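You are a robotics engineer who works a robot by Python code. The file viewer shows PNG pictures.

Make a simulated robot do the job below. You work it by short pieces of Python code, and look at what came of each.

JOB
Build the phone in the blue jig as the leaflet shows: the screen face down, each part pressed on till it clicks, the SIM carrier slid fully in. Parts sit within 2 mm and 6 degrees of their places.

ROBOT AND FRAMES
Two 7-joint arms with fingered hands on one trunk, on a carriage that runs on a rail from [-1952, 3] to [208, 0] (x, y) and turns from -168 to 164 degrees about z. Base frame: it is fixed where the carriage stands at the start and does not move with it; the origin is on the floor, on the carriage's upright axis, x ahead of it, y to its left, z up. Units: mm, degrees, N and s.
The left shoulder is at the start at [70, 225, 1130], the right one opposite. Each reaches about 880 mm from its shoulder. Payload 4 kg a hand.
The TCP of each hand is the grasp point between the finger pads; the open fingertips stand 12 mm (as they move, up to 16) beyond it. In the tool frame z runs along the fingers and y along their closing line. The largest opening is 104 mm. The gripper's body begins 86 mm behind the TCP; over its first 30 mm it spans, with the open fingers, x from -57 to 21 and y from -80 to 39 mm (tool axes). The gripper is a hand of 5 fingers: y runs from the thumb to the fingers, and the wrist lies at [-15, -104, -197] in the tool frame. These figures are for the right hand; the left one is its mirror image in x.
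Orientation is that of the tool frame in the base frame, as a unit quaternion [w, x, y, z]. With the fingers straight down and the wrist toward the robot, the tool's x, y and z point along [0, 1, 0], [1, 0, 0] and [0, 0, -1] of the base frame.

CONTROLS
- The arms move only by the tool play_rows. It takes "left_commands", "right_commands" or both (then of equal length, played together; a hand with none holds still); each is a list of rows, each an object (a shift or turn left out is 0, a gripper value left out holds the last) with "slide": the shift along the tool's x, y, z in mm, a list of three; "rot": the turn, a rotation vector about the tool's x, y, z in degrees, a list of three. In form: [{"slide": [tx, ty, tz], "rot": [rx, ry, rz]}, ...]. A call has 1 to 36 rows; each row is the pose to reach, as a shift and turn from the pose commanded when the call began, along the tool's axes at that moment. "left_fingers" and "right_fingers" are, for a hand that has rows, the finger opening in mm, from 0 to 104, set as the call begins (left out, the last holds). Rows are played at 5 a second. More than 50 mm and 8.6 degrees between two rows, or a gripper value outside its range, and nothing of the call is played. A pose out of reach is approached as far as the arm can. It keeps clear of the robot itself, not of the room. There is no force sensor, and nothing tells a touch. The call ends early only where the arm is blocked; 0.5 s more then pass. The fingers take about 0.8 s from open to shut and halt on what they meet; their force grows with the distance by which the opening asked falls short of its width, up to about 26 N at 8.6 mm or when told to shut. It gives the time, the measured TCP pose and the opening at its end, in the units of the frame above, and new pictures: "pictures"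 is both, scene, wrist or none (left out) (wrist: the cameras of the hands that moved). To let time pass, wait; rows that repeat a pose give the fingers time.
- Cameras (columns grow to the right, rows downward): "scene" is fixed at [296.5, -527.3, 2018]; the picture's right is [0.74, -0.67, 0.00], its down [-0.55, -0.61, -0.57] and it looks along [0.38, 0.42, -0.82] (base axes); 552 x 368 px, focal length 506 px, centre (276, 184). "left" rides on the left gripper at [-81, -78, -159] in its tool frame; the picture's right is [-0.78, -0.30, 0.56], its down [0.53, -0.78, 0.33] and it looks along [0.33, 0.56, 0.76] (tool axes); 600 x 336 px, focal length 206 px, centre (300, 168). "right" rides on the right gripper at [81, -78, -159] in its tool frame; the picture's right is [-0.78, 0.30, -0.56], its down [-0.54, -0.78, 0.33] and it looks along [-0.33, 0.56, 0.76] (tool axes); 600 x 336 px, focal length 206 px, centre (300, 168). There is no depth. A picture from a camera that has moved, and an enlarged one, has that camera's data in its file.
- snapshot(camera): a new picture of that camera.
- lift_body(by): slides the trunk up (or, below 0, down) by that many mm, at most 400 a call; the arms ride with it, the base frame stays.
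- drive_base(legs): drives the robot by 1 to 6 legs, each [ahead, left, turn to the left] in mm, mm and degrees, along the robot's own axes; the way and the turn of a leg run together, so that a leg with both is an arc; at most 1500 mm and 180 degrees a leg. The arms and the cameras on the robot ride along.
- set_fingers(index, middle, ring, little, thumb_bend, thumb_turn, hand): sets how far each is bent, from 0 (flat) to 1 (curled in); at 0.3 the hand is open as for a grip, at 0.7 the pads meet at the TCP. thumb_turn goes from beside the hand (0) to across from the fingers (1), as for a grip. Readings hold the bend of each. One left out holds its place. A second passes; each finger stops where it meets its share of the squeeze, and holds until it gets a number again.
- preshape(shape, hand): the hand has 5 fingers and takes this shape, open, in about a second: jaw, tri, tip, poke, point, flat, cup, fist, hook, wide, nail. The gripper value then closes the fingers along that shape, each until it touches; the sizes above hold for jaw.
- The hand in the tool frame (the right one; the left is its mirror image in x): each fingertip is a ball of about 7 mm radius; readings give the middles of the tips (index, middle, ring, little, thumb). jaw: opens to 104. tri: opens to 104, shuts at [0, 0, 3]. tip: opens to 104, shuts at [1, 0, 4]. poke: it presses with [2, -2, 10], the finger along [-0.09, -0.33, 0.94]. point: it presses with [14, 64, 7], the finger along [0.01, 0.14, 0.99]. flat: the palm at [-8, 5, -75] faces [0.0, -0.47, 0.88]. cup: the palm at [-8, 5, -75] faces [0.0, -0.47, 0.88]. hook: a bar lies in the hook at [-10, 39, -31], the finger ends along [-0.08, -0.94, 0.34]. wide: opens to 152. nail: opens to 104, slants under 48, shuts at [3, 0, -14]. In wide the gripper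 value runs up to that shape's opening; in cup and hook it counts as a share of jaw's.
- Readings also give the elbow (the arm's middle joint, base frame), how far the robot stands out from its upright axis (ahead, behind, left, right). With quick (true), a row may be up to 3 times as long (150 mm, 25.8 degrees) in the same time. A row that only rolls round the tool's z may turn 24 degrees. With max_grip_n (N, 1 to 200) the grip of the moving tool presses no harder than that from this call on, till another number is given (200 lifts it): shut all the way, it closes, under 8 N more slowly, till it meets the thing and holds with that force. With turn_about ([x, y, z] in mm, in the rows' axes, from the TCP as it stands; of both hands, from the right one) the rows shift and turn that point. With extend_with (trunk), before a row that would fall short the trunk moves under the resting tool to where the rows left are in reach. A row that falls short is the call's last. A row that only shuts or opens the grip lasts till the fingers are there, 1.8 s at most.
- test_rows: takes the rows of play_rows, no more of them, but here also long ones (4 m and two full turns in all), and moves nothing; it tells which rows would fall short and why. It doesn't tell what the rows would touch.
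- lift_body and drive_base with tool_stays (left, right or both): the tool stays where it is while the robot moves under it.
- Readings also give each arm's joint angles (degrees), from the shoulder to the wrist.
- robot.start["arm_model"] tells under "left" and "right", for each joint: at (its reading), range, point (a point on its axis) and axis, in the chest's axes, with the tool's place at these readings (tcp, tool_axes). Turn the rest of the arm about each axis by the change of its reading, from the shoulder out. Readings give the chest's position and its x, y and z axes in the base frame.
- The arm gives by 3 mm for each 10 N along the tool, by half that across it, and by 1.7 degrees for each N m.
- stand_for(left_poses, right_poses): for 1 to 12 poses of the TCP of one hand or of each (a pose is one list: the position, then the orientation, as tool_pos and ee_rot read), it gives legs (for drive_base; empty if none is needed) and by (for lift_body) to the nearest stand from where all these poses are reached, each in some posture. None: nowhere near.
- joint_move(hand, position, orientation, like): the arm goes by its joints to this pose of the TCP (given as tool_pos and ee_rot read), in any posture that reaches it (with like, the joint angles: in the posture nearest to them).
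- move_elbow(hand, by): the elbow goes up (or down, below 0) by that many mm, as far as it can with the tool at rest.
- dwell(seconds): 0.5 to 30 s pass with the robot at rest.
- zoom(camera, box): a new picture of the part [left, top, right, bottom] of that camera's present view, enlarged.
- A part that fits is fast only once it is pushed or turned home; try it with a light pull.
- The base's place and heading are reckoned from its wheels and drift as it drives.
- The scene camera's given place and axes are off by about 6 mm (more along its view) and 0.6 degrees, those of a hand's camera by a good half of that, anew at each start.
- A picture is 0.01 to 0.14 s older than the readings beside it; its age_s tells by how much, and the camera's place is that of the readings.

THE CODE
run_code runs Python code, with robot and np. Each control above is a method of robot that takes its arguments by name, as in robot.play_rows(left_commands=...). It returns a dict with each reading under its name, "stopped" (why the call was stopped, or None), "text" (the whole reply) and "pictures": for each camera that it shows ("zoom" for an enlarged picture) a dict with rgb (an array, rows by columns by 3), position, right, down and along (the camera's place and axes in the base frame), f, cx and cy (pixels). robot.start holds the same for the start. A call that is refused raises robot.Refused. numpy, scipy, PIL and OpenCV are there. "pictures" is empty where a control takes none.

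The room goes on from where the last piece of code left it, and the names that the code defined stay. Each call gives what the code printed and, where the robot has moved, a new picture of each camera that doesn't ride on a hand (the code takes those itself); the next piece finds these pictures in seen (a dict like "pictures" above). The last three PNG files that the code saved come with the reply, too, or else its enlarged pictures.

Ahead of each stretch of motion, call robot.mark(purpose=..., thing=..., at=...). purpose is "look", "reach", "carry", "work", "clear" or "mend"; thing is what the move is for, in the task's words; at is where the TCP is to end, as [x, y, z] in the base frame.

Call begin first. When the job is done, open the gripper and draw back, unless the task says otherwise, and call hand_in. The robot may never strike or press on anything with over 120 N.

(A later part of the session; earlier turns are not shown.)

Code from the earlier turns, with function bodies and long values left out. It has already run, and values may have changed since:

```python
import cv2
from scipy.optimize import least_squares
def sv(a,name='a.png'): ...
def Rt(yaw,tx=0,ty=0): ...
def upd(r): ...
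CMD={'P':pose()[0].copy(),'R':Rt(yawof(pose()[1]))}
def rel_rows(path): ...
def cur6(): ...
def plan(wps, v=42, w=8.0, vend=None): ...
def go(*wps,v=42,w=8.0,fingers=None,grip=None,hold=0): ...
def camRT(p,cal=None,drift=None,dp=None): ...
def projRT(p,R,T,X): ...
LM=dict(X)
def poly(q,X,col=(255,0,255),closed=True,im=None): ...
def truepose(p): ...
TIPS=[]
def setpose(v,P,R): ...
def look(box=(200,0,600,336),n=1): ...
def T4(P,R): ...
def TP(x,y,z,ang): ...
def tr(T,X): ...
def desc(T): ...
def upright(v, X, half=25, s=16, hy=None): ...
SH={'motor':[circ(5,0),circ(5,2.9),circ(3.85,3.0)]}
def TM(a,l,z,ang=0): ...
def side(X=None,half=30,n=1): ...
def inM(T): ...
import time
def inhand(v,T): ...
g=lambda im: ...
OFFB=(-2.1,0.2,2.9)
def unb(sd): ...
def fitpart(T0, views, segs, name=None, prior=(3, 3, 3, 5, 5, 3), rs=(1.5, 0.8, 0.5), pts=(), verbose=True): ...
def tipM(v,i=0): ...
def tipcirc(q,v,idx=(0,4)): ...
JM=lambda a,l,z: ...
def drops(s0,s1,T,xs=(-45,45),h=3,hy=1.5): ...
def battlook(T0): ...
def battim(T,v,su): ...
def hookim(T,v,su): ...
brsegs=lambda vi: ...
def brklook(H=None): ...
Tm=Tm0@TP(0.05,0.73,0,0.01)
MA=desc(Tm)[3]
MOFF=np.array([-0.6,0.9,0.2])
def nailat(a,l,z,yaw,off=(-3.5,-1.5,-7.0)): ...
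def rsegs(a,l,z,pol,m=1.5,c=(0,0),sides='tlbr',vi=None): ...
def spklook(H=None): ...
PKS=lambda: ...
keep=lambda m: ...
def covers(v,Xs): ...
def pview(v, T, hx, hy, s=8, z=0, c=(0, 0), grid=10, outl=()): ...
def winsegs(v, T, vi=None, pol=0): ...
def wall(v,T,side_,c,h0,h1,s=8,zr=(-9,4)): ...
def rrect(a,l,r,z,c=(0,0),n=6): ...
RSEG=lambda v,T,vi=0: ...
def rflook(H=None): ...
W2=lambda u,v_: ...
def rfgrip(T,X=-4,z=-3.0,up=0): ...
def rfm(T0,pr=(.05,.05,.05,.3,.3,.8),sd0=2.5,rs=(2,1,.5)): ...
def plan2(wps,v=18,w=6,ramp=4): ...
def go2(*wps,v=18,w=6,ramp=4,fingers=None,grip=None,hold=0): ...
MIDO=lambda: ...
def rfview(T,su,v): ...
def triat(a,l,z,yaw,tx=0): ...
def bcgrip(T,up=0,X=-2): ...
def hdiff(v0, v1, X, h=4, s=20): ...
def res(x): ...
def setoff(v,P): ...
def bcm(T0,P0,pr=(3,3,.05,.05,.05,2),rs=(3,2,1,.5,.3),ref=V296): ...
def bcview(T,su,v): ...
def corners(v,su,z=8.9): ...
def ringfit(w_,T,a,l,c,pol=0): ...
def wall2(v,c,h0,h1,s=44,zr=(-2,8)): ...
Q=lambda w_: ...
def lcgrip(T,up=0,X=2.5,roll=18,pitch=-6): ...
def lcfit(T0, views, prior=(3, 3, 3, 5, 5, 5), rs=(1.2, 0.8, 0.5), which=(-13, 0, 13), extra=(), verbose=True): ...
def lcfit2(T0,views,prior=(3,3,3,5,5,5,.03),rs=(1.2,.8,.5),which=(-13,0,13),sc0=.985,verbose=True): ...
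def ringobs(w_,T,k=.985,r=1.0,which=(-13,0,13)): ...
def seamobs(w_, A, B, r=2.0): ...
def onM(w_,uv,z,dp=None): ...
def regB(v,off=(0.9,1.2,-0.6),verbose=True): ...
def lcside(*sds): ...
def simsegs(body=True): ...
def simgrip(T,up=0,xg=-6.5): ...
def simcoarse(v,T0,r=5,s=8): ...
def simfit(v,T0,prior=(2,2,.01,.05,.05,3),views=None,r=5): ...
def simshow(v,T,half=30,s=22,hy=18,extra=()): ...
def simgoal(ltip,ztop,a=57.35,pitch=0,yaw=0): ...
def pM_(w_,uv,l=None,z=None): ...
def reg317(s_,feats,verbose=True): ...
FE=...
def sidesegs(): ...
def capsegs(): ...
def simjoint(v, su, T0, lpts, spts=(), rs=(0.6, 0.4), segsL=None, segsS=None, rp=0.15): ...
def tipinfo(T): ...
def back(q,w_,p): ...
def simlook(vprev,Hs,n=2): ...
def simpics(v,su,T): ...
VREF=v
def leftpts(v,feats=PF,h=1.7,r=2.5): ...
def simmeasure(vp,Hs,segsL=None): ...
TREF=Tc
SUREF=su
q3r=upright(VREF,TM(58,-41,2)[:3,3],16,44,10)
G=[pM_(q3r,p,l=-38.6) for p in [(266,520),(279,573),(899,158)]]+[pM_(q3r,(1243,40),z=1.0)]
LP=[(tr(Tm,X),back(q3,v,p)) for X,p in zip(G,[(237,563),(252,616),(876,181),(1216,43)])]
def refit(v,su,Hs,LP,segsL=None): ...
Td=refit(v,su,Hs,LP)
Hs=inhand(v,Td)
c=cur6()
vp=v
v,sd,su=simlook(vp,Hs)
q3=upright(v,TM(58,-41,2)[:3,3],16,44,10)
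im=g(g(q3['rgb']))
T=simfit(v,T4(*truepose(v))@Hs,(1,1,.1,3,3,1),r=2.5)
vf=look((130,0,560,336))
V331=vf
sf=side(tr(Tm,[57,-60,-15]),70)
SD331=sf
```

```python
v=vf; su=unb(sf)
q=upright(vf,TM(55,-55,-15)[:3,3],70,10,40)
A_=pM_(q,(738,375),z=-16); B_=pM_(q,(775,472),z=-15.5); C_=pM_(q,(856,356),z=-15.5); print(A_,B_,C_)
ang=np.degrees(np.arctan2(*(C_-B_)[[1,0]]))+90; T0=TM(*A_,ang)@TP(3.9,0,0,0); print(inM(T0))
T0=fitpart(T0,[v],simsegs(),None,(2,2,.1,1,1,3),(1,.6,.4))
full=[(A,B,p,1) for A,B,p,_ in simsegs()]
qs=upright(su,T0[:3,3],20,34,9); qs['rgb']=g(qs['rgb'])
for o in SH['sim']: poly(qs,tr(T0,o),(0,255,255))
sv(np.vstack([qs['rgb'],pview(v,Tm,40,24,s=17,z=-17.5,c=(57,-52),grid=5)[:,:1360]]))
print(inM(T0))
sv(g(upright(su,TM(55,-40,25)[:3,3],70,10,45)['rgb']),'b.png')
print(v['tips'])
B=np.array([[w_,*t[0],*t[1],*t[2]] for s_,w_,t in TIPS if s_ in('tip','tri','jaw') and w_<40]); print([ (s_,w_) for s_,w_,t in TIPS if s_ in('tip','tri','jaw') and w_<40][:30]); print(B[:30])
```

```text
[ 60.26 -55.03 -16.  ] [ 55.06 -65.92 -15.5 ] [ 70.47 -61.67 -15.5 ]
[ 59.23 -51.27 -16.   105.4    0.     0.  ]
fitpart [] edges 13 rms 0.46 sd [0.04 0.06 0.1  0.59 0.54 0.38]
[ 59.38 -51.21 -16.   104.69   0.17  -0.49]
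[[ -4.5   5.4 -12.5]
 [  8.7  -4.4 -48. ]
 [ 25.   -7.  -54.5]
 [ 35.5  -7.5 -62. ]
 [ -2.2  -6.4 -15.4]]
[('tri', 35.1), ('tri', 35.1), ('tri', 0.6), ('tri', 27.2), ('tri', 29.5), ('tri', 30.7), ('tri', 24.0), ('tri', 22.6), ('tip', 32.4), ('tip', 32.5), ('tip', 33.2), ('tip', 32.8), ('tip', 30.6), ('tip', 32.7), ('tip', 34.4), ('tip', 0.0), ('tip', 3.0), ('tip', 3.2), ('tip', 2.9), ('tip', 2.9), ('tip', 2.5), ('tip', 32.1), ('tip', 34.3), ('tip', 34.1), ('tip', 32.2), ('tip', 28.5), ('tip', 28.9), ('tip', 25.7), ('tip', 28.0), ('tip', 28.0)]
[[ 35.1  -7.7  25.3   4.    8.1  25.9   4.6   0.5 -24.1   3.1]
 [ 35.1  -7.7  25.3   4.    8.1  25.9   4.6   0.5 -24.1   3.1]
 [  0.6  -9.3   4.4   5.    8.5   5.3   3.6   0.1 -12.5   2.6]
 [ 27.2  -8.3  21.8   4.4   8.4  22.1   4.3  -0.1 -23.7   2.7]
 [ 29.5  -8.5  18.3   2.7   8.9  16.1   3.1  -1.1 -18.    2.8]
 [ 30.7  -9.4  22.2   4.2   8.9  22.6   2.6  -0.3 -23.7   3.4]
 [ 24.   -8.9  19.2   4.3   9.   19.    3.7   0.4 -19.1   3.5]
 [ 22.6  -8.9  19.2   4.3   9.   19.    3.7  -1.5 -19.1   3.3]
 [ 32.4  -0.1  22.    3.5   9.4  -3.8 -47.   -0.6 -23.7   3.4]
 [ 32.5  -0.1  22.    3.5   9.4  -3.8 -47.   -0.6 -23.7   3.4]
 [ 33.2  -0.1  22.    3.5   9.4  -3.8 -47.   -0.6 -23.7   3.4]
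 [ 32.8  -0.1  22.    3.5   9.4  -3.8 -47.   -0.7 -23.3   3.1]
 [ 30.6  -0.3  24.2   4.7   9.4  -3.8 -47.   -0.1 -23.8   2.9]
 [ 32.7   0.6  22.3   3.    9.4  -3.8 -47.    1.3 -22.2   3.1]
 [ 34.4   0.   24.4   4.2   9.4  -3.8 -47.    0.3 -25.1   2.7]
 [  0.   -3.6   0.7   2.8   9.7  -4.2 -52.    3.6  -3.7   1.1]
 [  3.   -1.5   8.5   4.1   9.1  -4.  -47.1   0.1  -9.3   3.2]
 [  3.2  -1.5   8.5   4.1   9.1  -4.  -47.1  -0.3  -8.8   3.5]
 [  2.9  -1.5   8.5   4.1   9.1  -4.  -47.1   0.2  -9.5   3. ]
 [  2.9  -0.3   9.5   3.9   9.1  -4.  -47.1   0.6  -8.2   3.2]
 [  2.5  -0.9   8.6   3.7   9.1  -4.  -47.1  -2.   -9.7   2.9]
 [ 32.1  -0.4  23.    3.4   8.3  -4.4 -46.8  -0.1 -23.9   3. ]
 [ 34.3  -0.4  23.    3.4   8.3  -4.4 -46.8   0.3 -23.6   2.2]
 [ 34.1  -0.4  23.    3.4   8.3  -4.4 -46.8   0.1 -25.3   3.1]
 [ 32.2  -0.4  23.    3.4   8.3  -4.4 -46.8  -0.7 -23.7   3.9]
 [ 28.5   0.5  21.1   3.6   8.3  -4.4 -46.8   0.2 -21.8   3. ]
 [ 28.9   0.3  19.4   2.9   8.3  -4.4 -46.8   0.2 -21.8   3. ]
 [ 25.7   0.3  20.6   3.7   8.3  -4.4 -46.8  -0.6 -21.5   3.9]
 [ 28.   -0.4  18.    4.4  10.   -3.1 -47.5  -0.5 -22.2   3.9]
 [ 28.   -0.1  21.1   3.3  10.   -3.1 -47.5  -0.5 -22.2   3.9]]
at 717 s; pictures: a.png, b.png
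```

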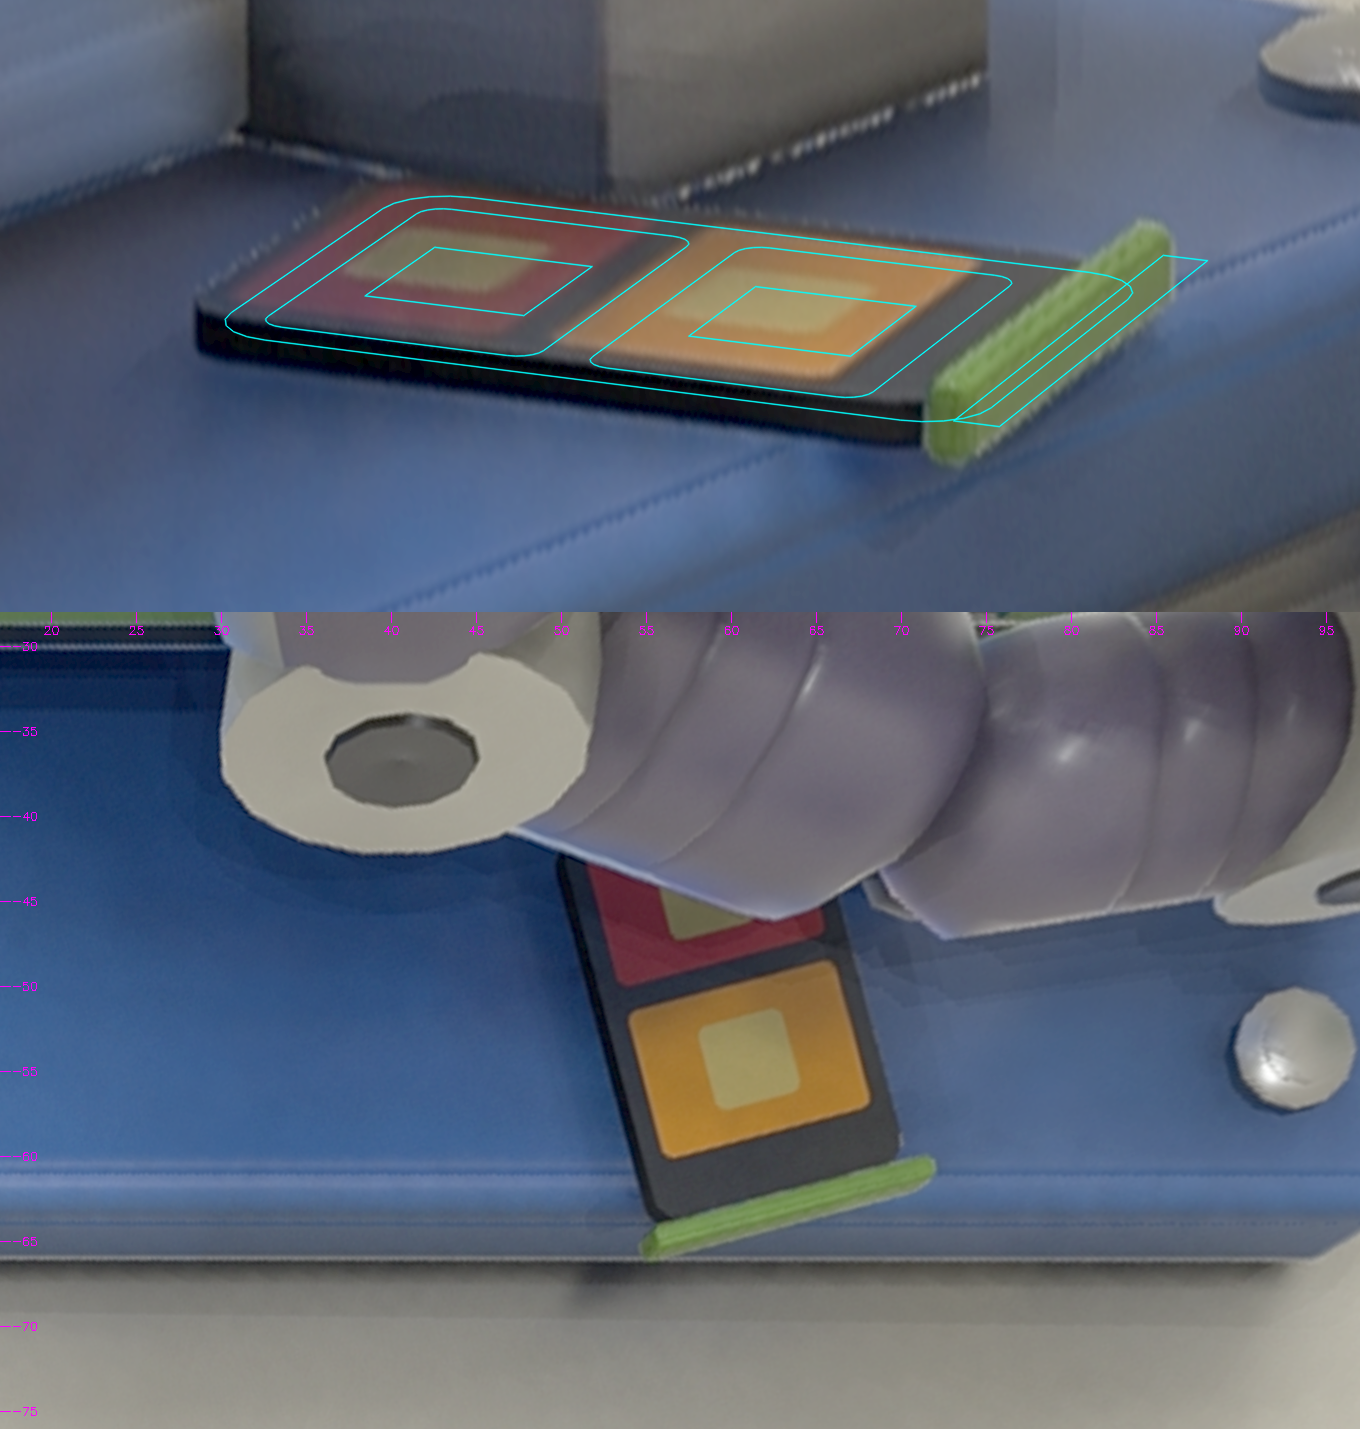

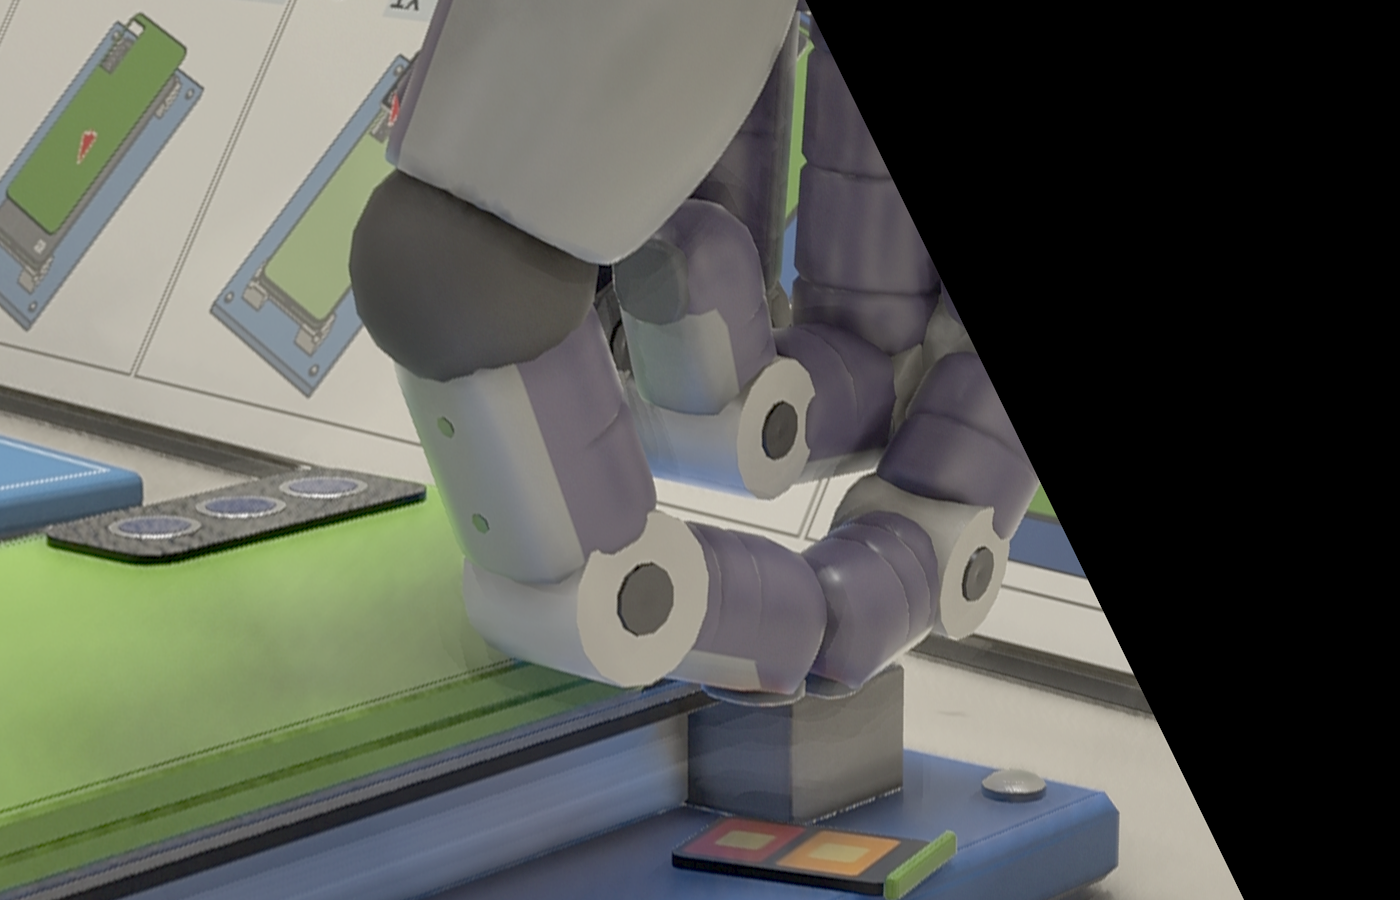

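```python
L=[]
for n in range(1,332):
    w_=globals().get('V%d'%n)
    if w_ is None or 'tips' not in w_: continue
    t=np.array(w_['tips'])
    if t[0,2]>0 and t[4,2]>-2 and t[1,2]<-40: L.append((n,w_['w'],'SD%d'%n in globals()))
print(L)
o=[]
for n,w_,has in L:
    if has:
        vv=globals()['V%d'%n]; P,R=truepose(vv); im=g(upright(globals()['SD%d'%n],P+[0,0,12],45,7.5,28)['rgb']); cv2.putText(im,'%d w%.0f'%(n,w_),(10,30),0,1,(255,0,0),2); o.append(im)
o=o[:6]
if len(o)%2: o.append(o[0]*0)
if o: sv(np.vstack([np.hstack(o[i:i+2]) for i in range(0,len(o),2)]))
o=[]
for n,w_,has in L[::max(len(L)//6,1)][:6]:
    vv=globals()['V%d'%n]; P,R=truepose(vv); im=g(upright(vv,P+[0,0,-3],45,7.5,28)['rgb']); cv2.putText(im,'%d w%.0f'%(n,w_),(10,30),0,1,(255,0,0),2); o.append(im)
if len(o)%2: o.append(o[0]*0)
sv(np.vstack([np.hstack(o[i:i+2]) for i in range(0,len(o),2)]),'b.png')
```

```text
[(212, 32.4, True), (213, 32.5, True), (214, 33.2, True), (215, 32.8, True), (216, 30.6, True), (217, 32.7, True), (218, 34.4, True), (219, 3.0, True), (220, 3.2, True), (221, 2.9, True), (222, 2.9, True), (223, 2.5, True), (224, 32.1, True), (225, 34.3, True), (226, 34.1, True), (227, 32.2, True), (228, 28.5, True), (229, 28.9, True), (230, 25.7, True), (231, 28.0, True), (232, 28.0, True), (233, 29.4, True), (234, 26.3, True), (235, 27.0, True), (243, 26.6, True), (244, 23.7, True), (245, 28.6, True), (246, 29.2, True)]
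at 717 s; pictures: a.png, b.png
```

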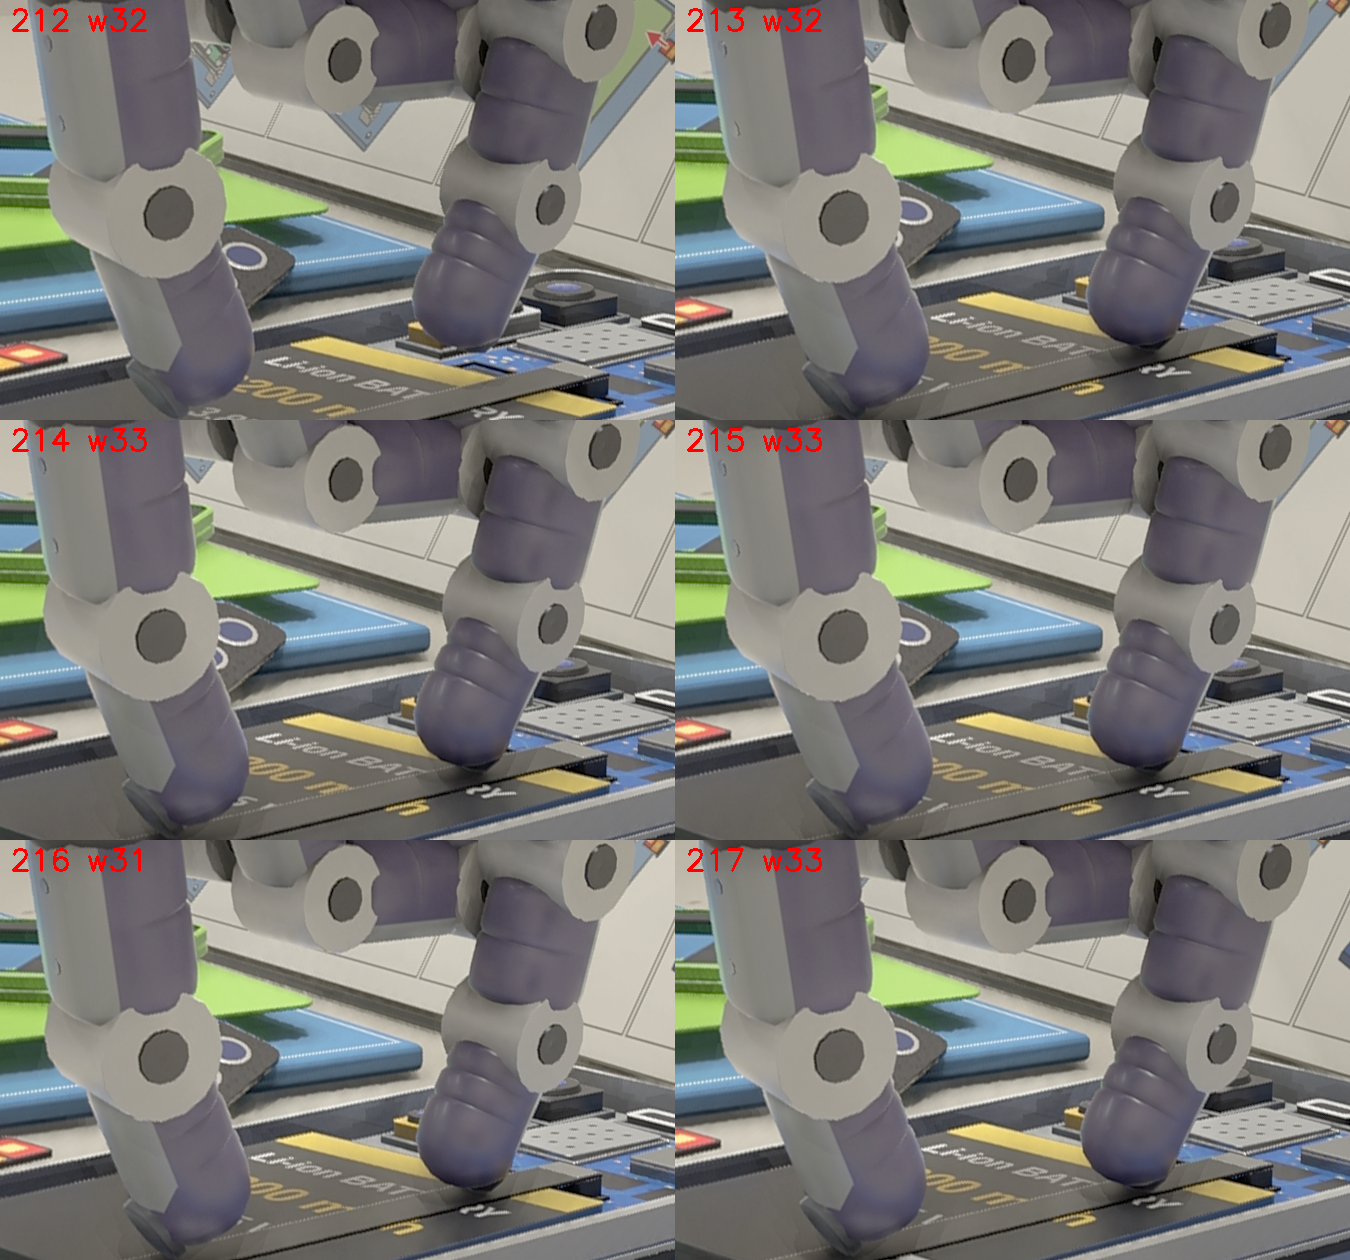

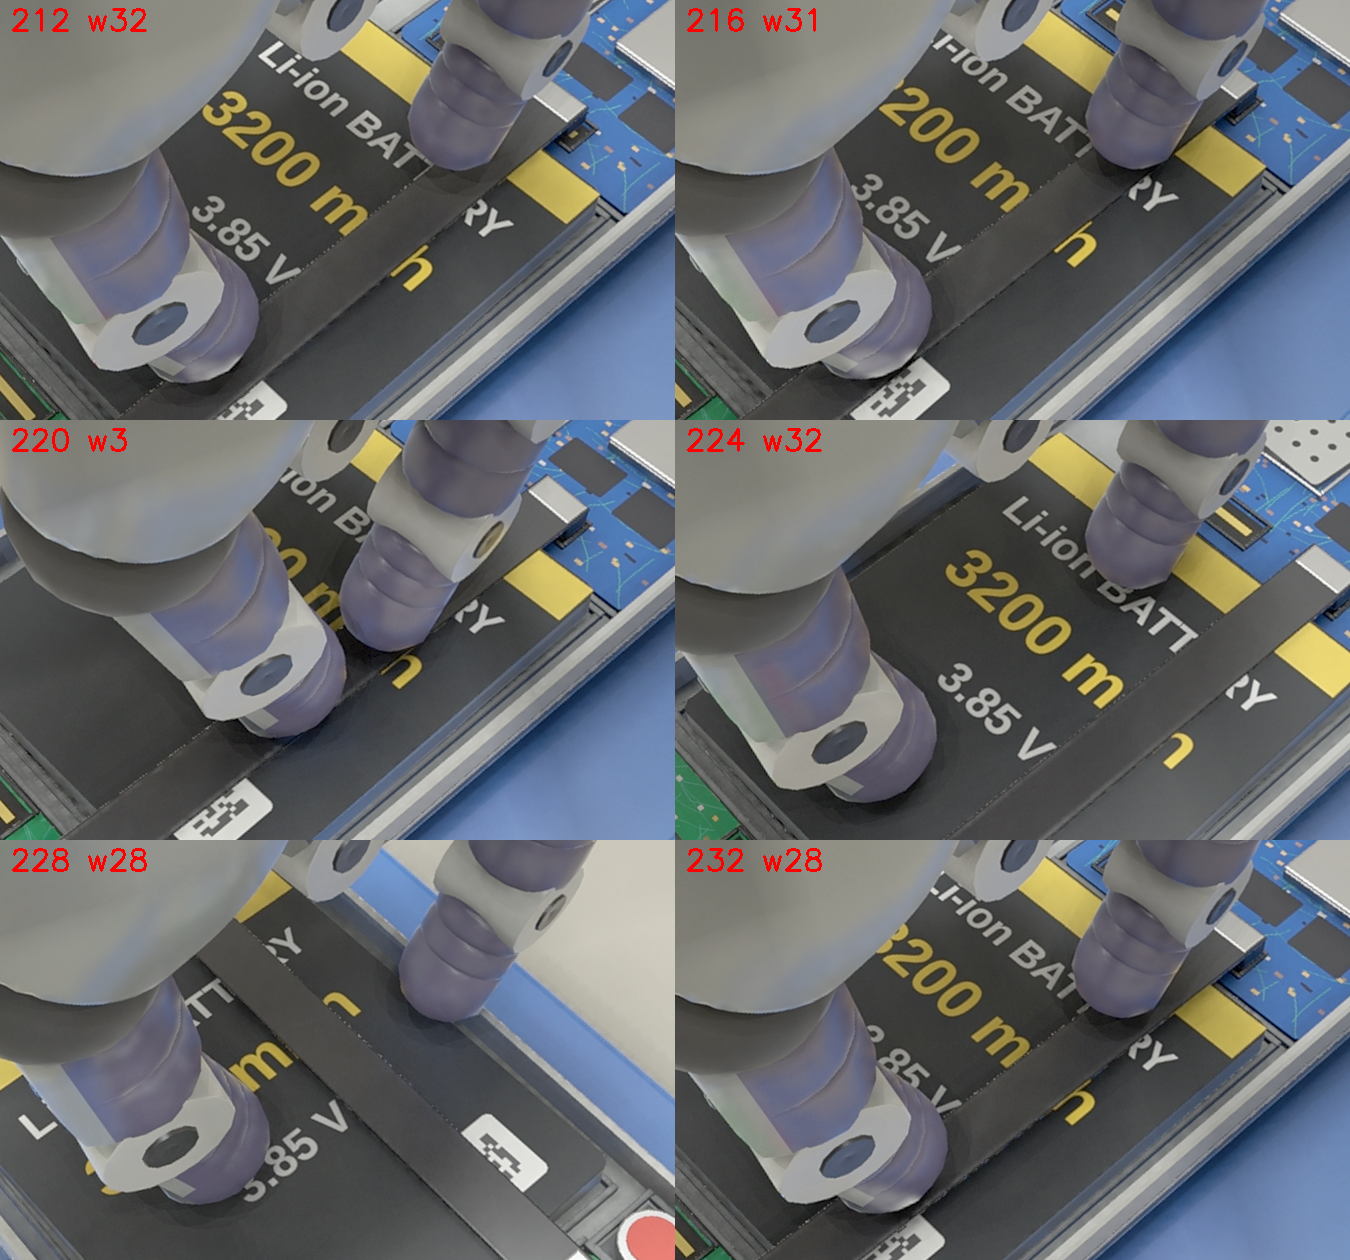

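```python
su=unb(SD331); v=V331
def sideall(): return [(A,B,p,1) for A,B,p,_ in simsegs()]
# register the hand view on the far right screw and fit the carrier from both
scr=back(q,v,(951,200)); LP=[(LM['sFR'],scr)]
T0[2,3]+=0.0
qs=upright(su,T0[:3,3],20,34,9)
SP=[(np.array([6.45,0,0]),back(qs,su,(449,259))),(np.array([-3.9,0,0]),back(qs,su,(768,301)))]
Te=simjoint(v,su,T0,LP,SP,segsS=sideall()); tipinfo(Te); print(truepose(v)[0]-CMD['P'])
qs=upright(su,Te[:3,3],20,34,9); qs['rgb']=g(qs['rgb'])
for o in SH['sim']+[rrect(24,15,2,-1.55)]: poly(qs,tr(Te,o),(0,255,255))
sv(np.vstack([qs['rgb'],pview(v,Tm,20,10,s=34,z=inM(Te)[2]-1.55,c=(60,-60),grid=1)[:,:1360]]))
sv(wall2(su,-62,20,52,zr=(-31,-14)),'b.png')
```

```text
joint 13 16 rms 0.68 pts res [-0.5  0.9  2.2  1.5 -0.1  0.3] sd [0.13 0.14 0.06 0.08 0.13 0.19] dp [ 1.14  1.55 -0.85  0.07  0.04  0.05]
M [ 59.62 -49.77 -15.69 104.55  -0.1   -0.48] tip [ 56.6  -38.16 -15.67] tip corners z -15.73 -15.6 grip [ 61.12 -55.58 -15.7 ]
[ 0.42  1.52 -0.93]
at 717 s; pictures: a.png, b.png
```

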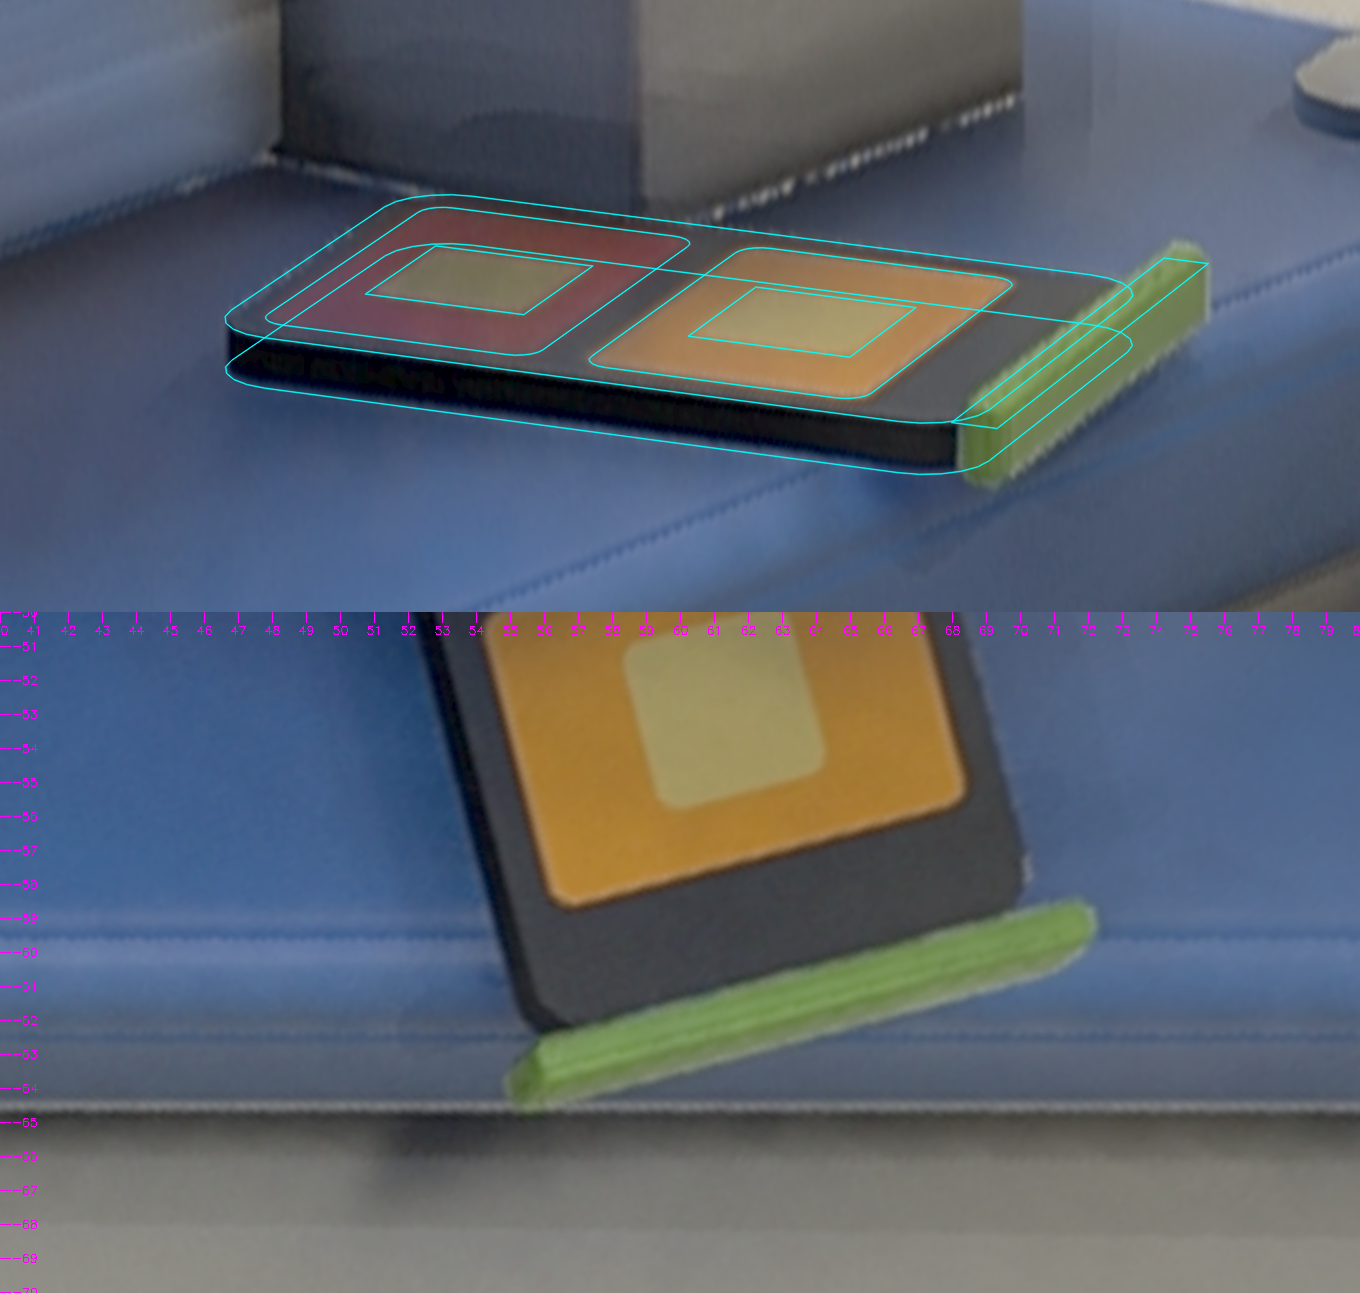

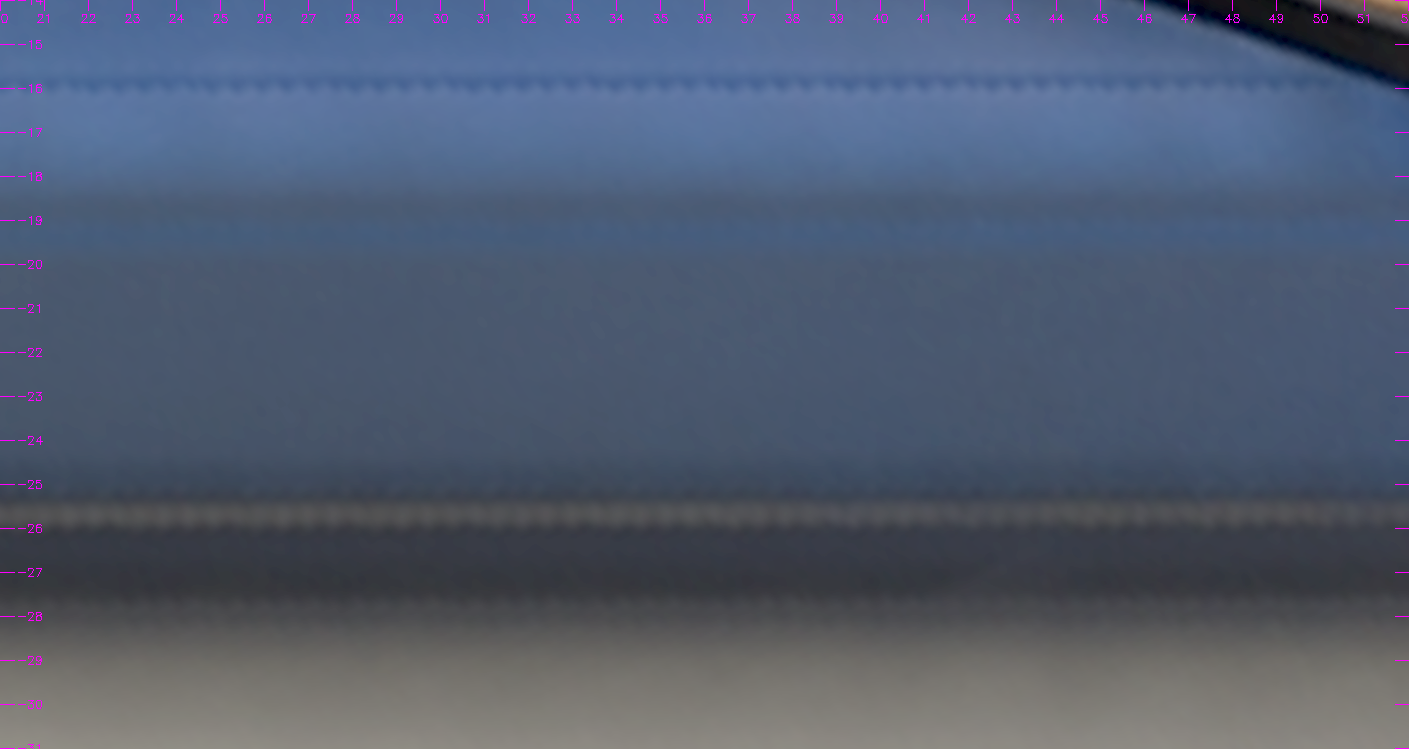

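```python
def pk3(X,yaw,tx=0,ty=0,off=OFFB): return np.r_[np.array(X)-Rt(yaw,tx,ty)@np.array(off)-MOFF,yaw,tx,ty]
Xp=inM(Te@TP(1,0,0,0))[:3]; q=pk3(tr(Tm,Xp+[0,0,7]),MA+7,-20,12); print(Xp,q)
robot.mark(purpose='mend',thing='SIM carrier',at=q[:3].tolist())
c=cur6(); h=q+JM(0,-12,18)
print(robot.test_rows(left_commands=rel_rows(plan([list(c+JM(0,-8,2)),list(h),list(q)],8,6)))['text'][:60])
go(list(c+JM(0,-8,2)),list(h),v=8,w=6)
upd(robot.preshape(shape='poke',hand='left'))
go(list(q+JM(0,-3,8)),list(q+JM(0,0,3)),v=5,fingers=0,grip=26)
def look2(Xs,half=40,box=(200,60,460,336)):
    time.sleep(1); sd=side(Xs,half); reg317(sd,FE[:5],False); v=look(box); setpose(v,*v['raw']); v['dp']=np.r_[CMD['P']+[-.2,.7,-.4]-v['pose'][0],0,0,0]; return v,sd,unb(sd)
v,sd,su=look2(Te[:3,3]); V332,SD332=v,sd
def two(v,su,T,X=None,half=32,s=21,hy=16,extra=()):
    o=[]
    for w_ in (v,su):
        qv=upright(w_,T[:3,3]+[0,0,4] if X is None else X,half,s,hy); qv['rgb']=g(qv['rgb']); tipcirc(qv,v)
        for x in SH['sim']: poly(qv,tr(T,x),(0,255,255))
        for x in extra: poly(qv,x,(255,0,255))
        o.append(qv['rgb'])
    return np.vstack(o)
print(tipM(v,0)); sv(two(v,su,Te))
```

```text
[ 59.37 -48.8  -15.69] [ 951.24 -266.27  843.45   15.24  -20.     12.  ]
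every row is in reach
left fingertips at the last pose, as n
t 718.8 at [ 953.5 -277.7  863.1] err [0.5  0.43 1.65] rot err [-0.01  0.14  0.08] w 0.0
t 721.9 at [ 953.2 -267.4  847.8] err [ 1.95 -1.13  1.35] rot err [-0.01  0.14  0.08] w 0.0
side reg 6 [-0.6  -0.3  -0.02 -0.07  0.11 -0.08]
[ 61.16 -48.01  -5.97]
at 722 s; pictures: scene, a.png
```

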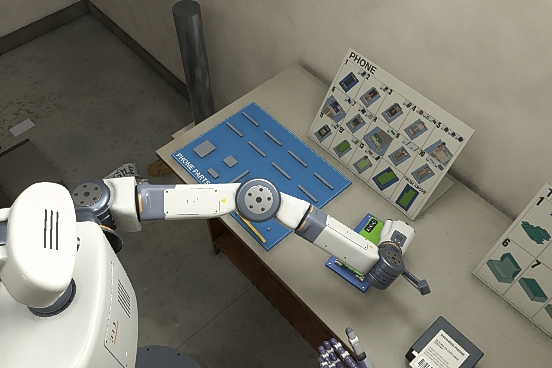

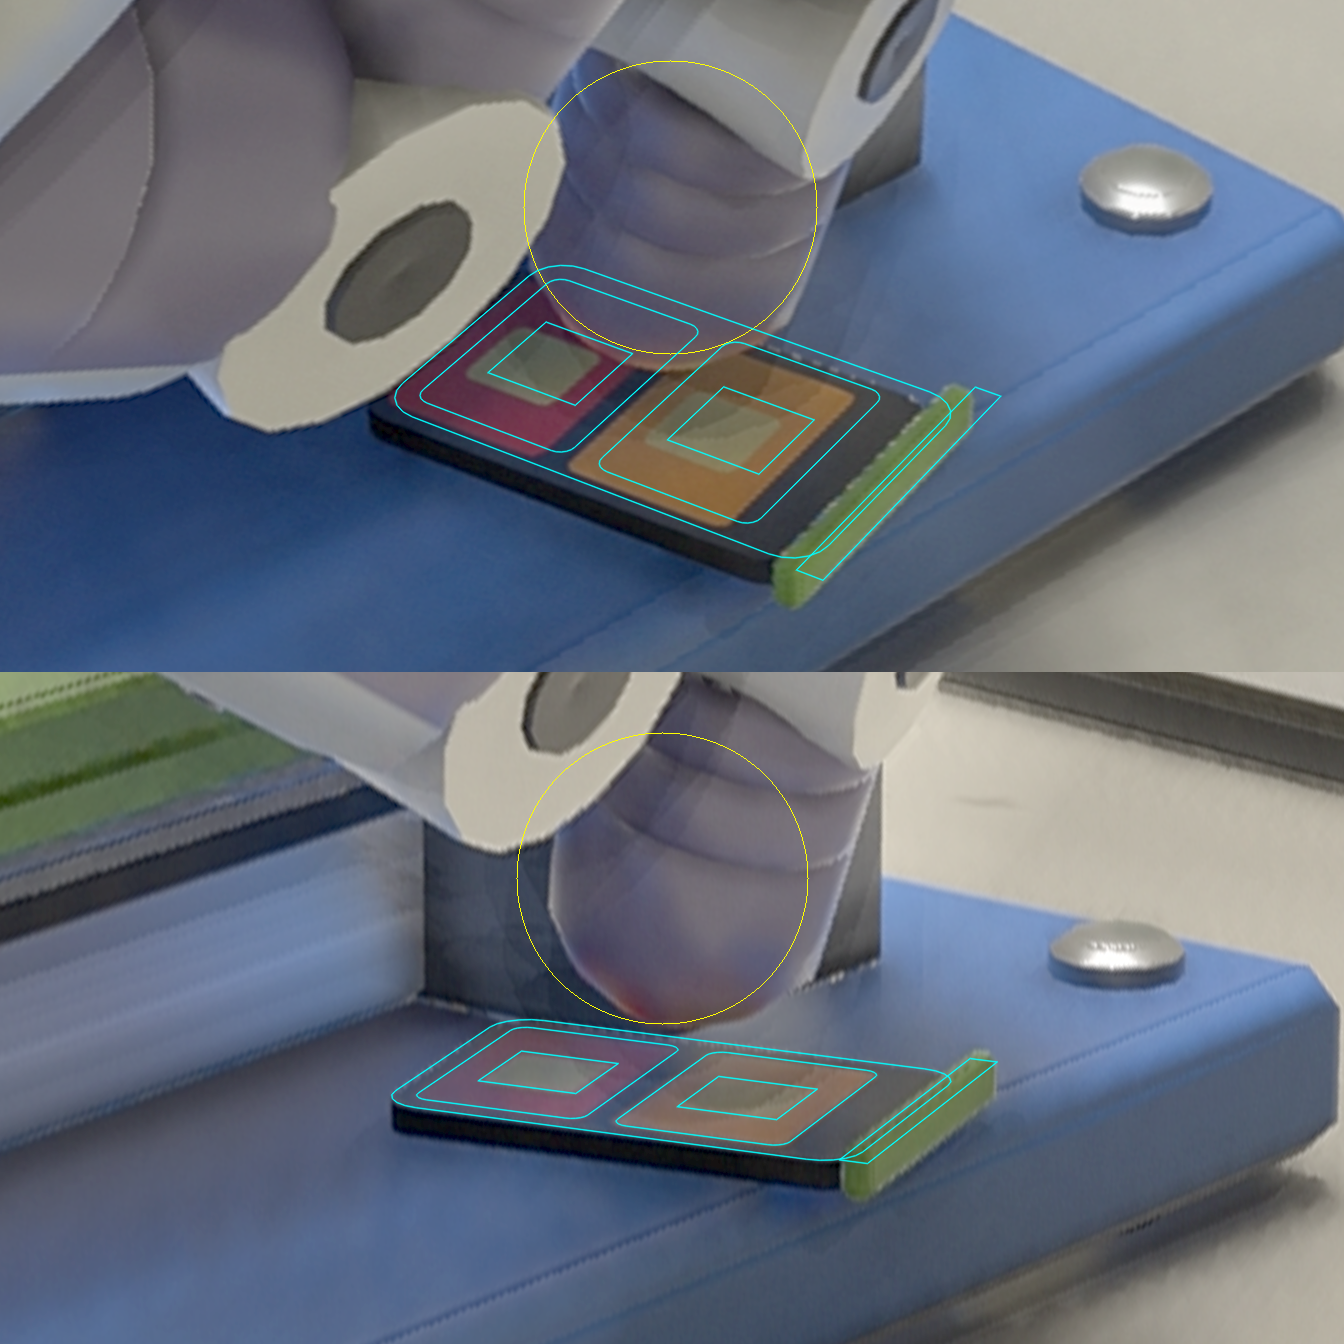

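```python
q1=pk3(tr(Tm,Xp+[-2.2,-.4,7-1.2]),MA+7,-20,12); q2=pk3(tr(Tm,Xp+[-2.2,-.4-5.3,7-1.2]),MA+7-14.5,-20,12)
robot.mark(purpose='mend',thing='SIM carrier',at=q2[:3].tolist())
go(list(q1+JM(0,0,2.5)),list(q1),v=1.8)
go(list(q2),v=1.0,w=2.8)
v,sd,su=look2(Te[:3,3]); V333,SD333=v,sd
T1=TM(59.6,-55,-15.69,90)
print(tipM(v,0)); sv(two(v,su,T1))
sv(np.hstack([pview(su,Tm,16,18,s=21,z=-15.69,c=(60,-55),grid=5),pview(v,Tm,16,18,s=21,z=-15.69,c=(60,-55),grid=5)]),'b.png')
```

```text
t 723.1 at [ 949.6 -267.7  843.5] err [ 0.48 -0.72  1.25] rot err [-0.07  0.23 -0.08] w 0.0
t 725.1 at [ 948.8 -271.1  843.1] err [-1.42  0.78  0.85] rot err [-0.19  0.03  0.03] w 0.0
side reg 4 [-0.66 -0.53  0.15 -0.06  0.1  -0.04]
[ 56.6  -54.7  -11.17]
at 725 s; pictures: scene, a.png, b.png
```

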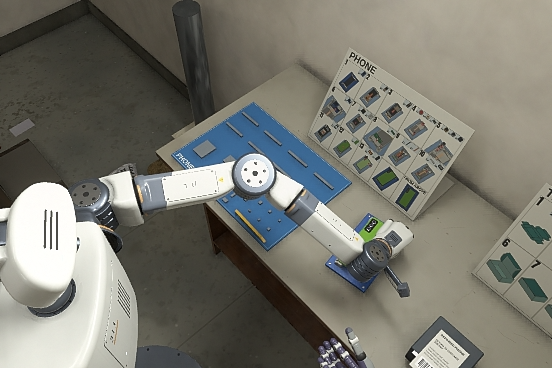

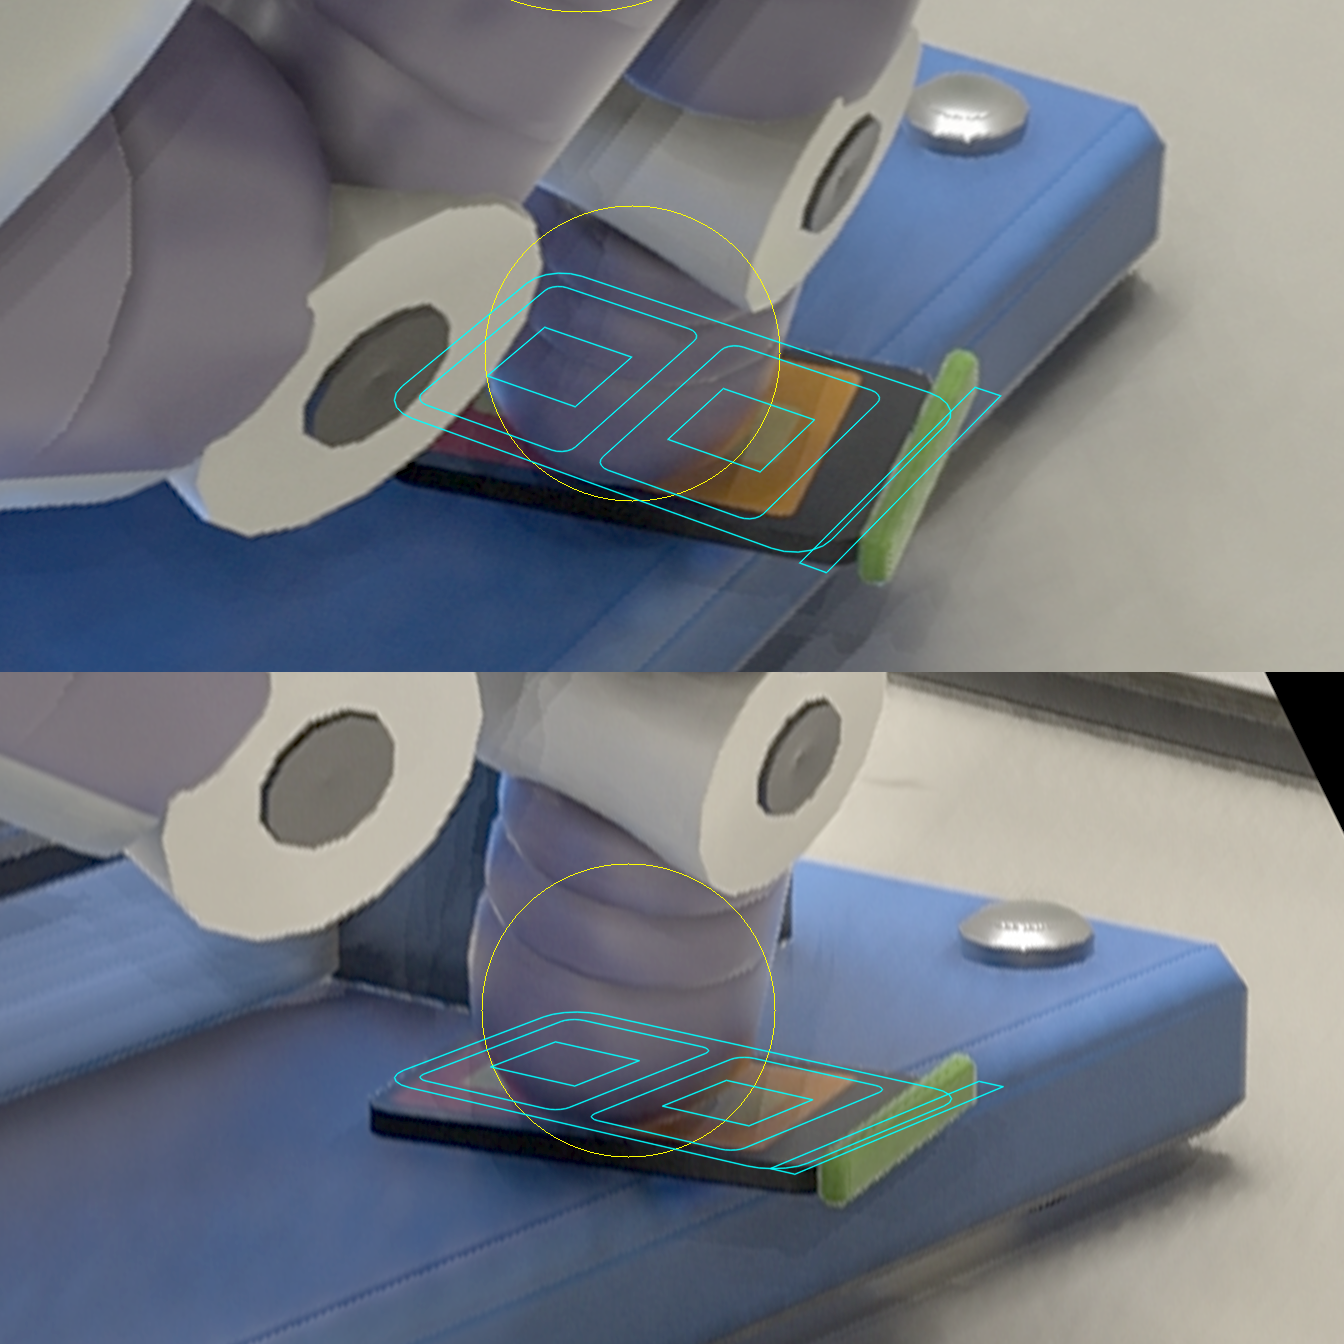

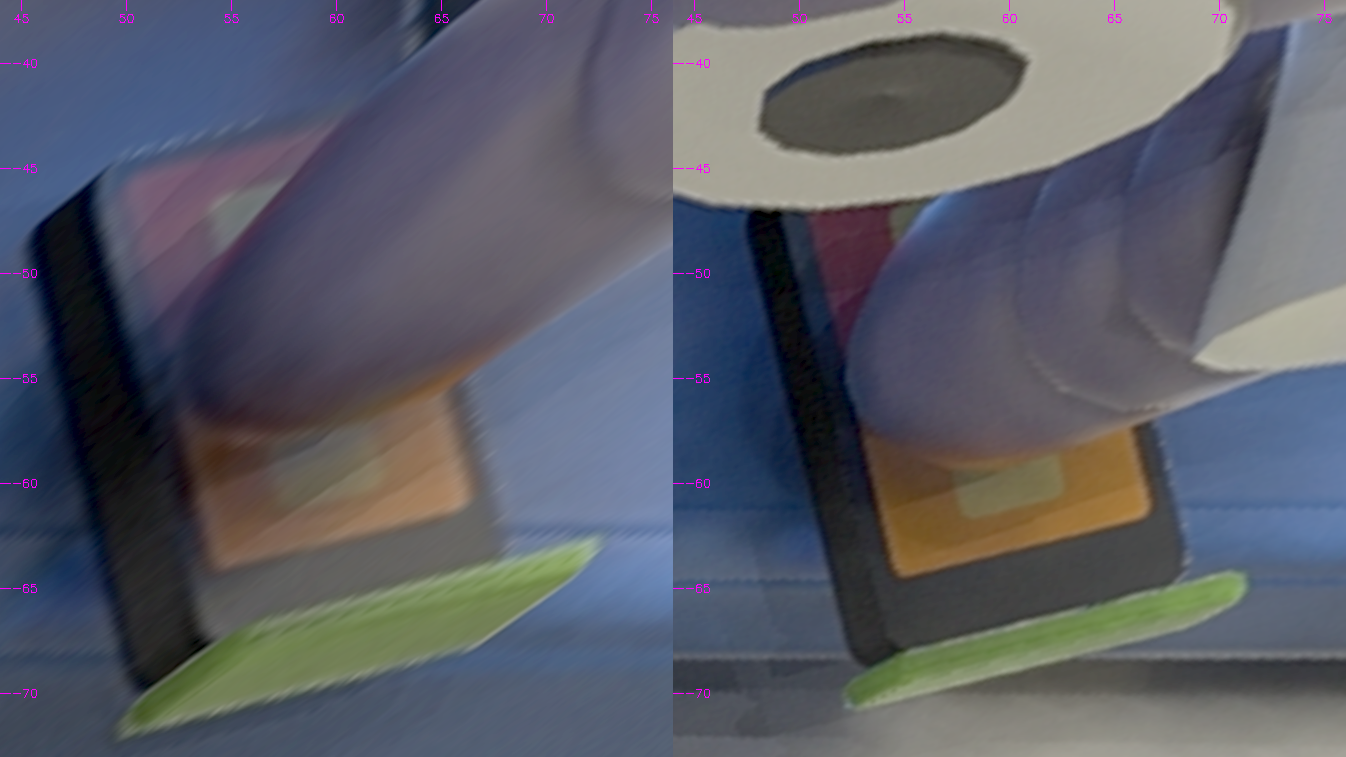

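```python
YW=MA+7-14.5
def bp(a,l,z): return list(pk3(tr(Tm,[a,l,z]),YW,-20,12))
robot.mark(purpose='mend',thing='SIM carrier',at=bp(71.6,-70.4,-14.6)[:3])
go(bp(57.3,-54.6,-5.5),bp(70,-63,-4),bp(78,-68,-8),bp(78,-68,-14.6),v=5)
v,sd,su=look2(Te[:3,3]); V334,SD334=v,sd
T1=simfit(v,TM(57.7,-55,-15.69,103.3),(2,2,.01,.05,.05,3),r=3); T1s=fitpart(TM(57.7,-55,-15.69,103.3),[v,su],sideall(),None,(2,2,.01,.05,.05,3),(.5,.4)); print(inM(T1),inM(T1s))
print(tipM(v,0)); sv(two(v,su,T1s))
```

```text
t 727.3 at [ 970.5 -282.2  838.6] err [-2.26  0.06  1.09] rot err [-0.19  0.03  0.03] w 0.0
fitpart [] edges 5 rms 1.27 sd [0.07 0.07 0.01 0.05 0.05 0.7 ]
fitpart [] edges 9 rms 1.36 sd [0.09 0.06 0.01 0.05 0.05 0.53]
[ 60.92 -54.6  -15.69 105.19   0.01  -0.  ] [ 58.69 -53.8  -15.69 106.12  -0.01   0.  ]
[ 79.52 -69.54 -15.27]
at 727 s; pictures: scene, a.png
```

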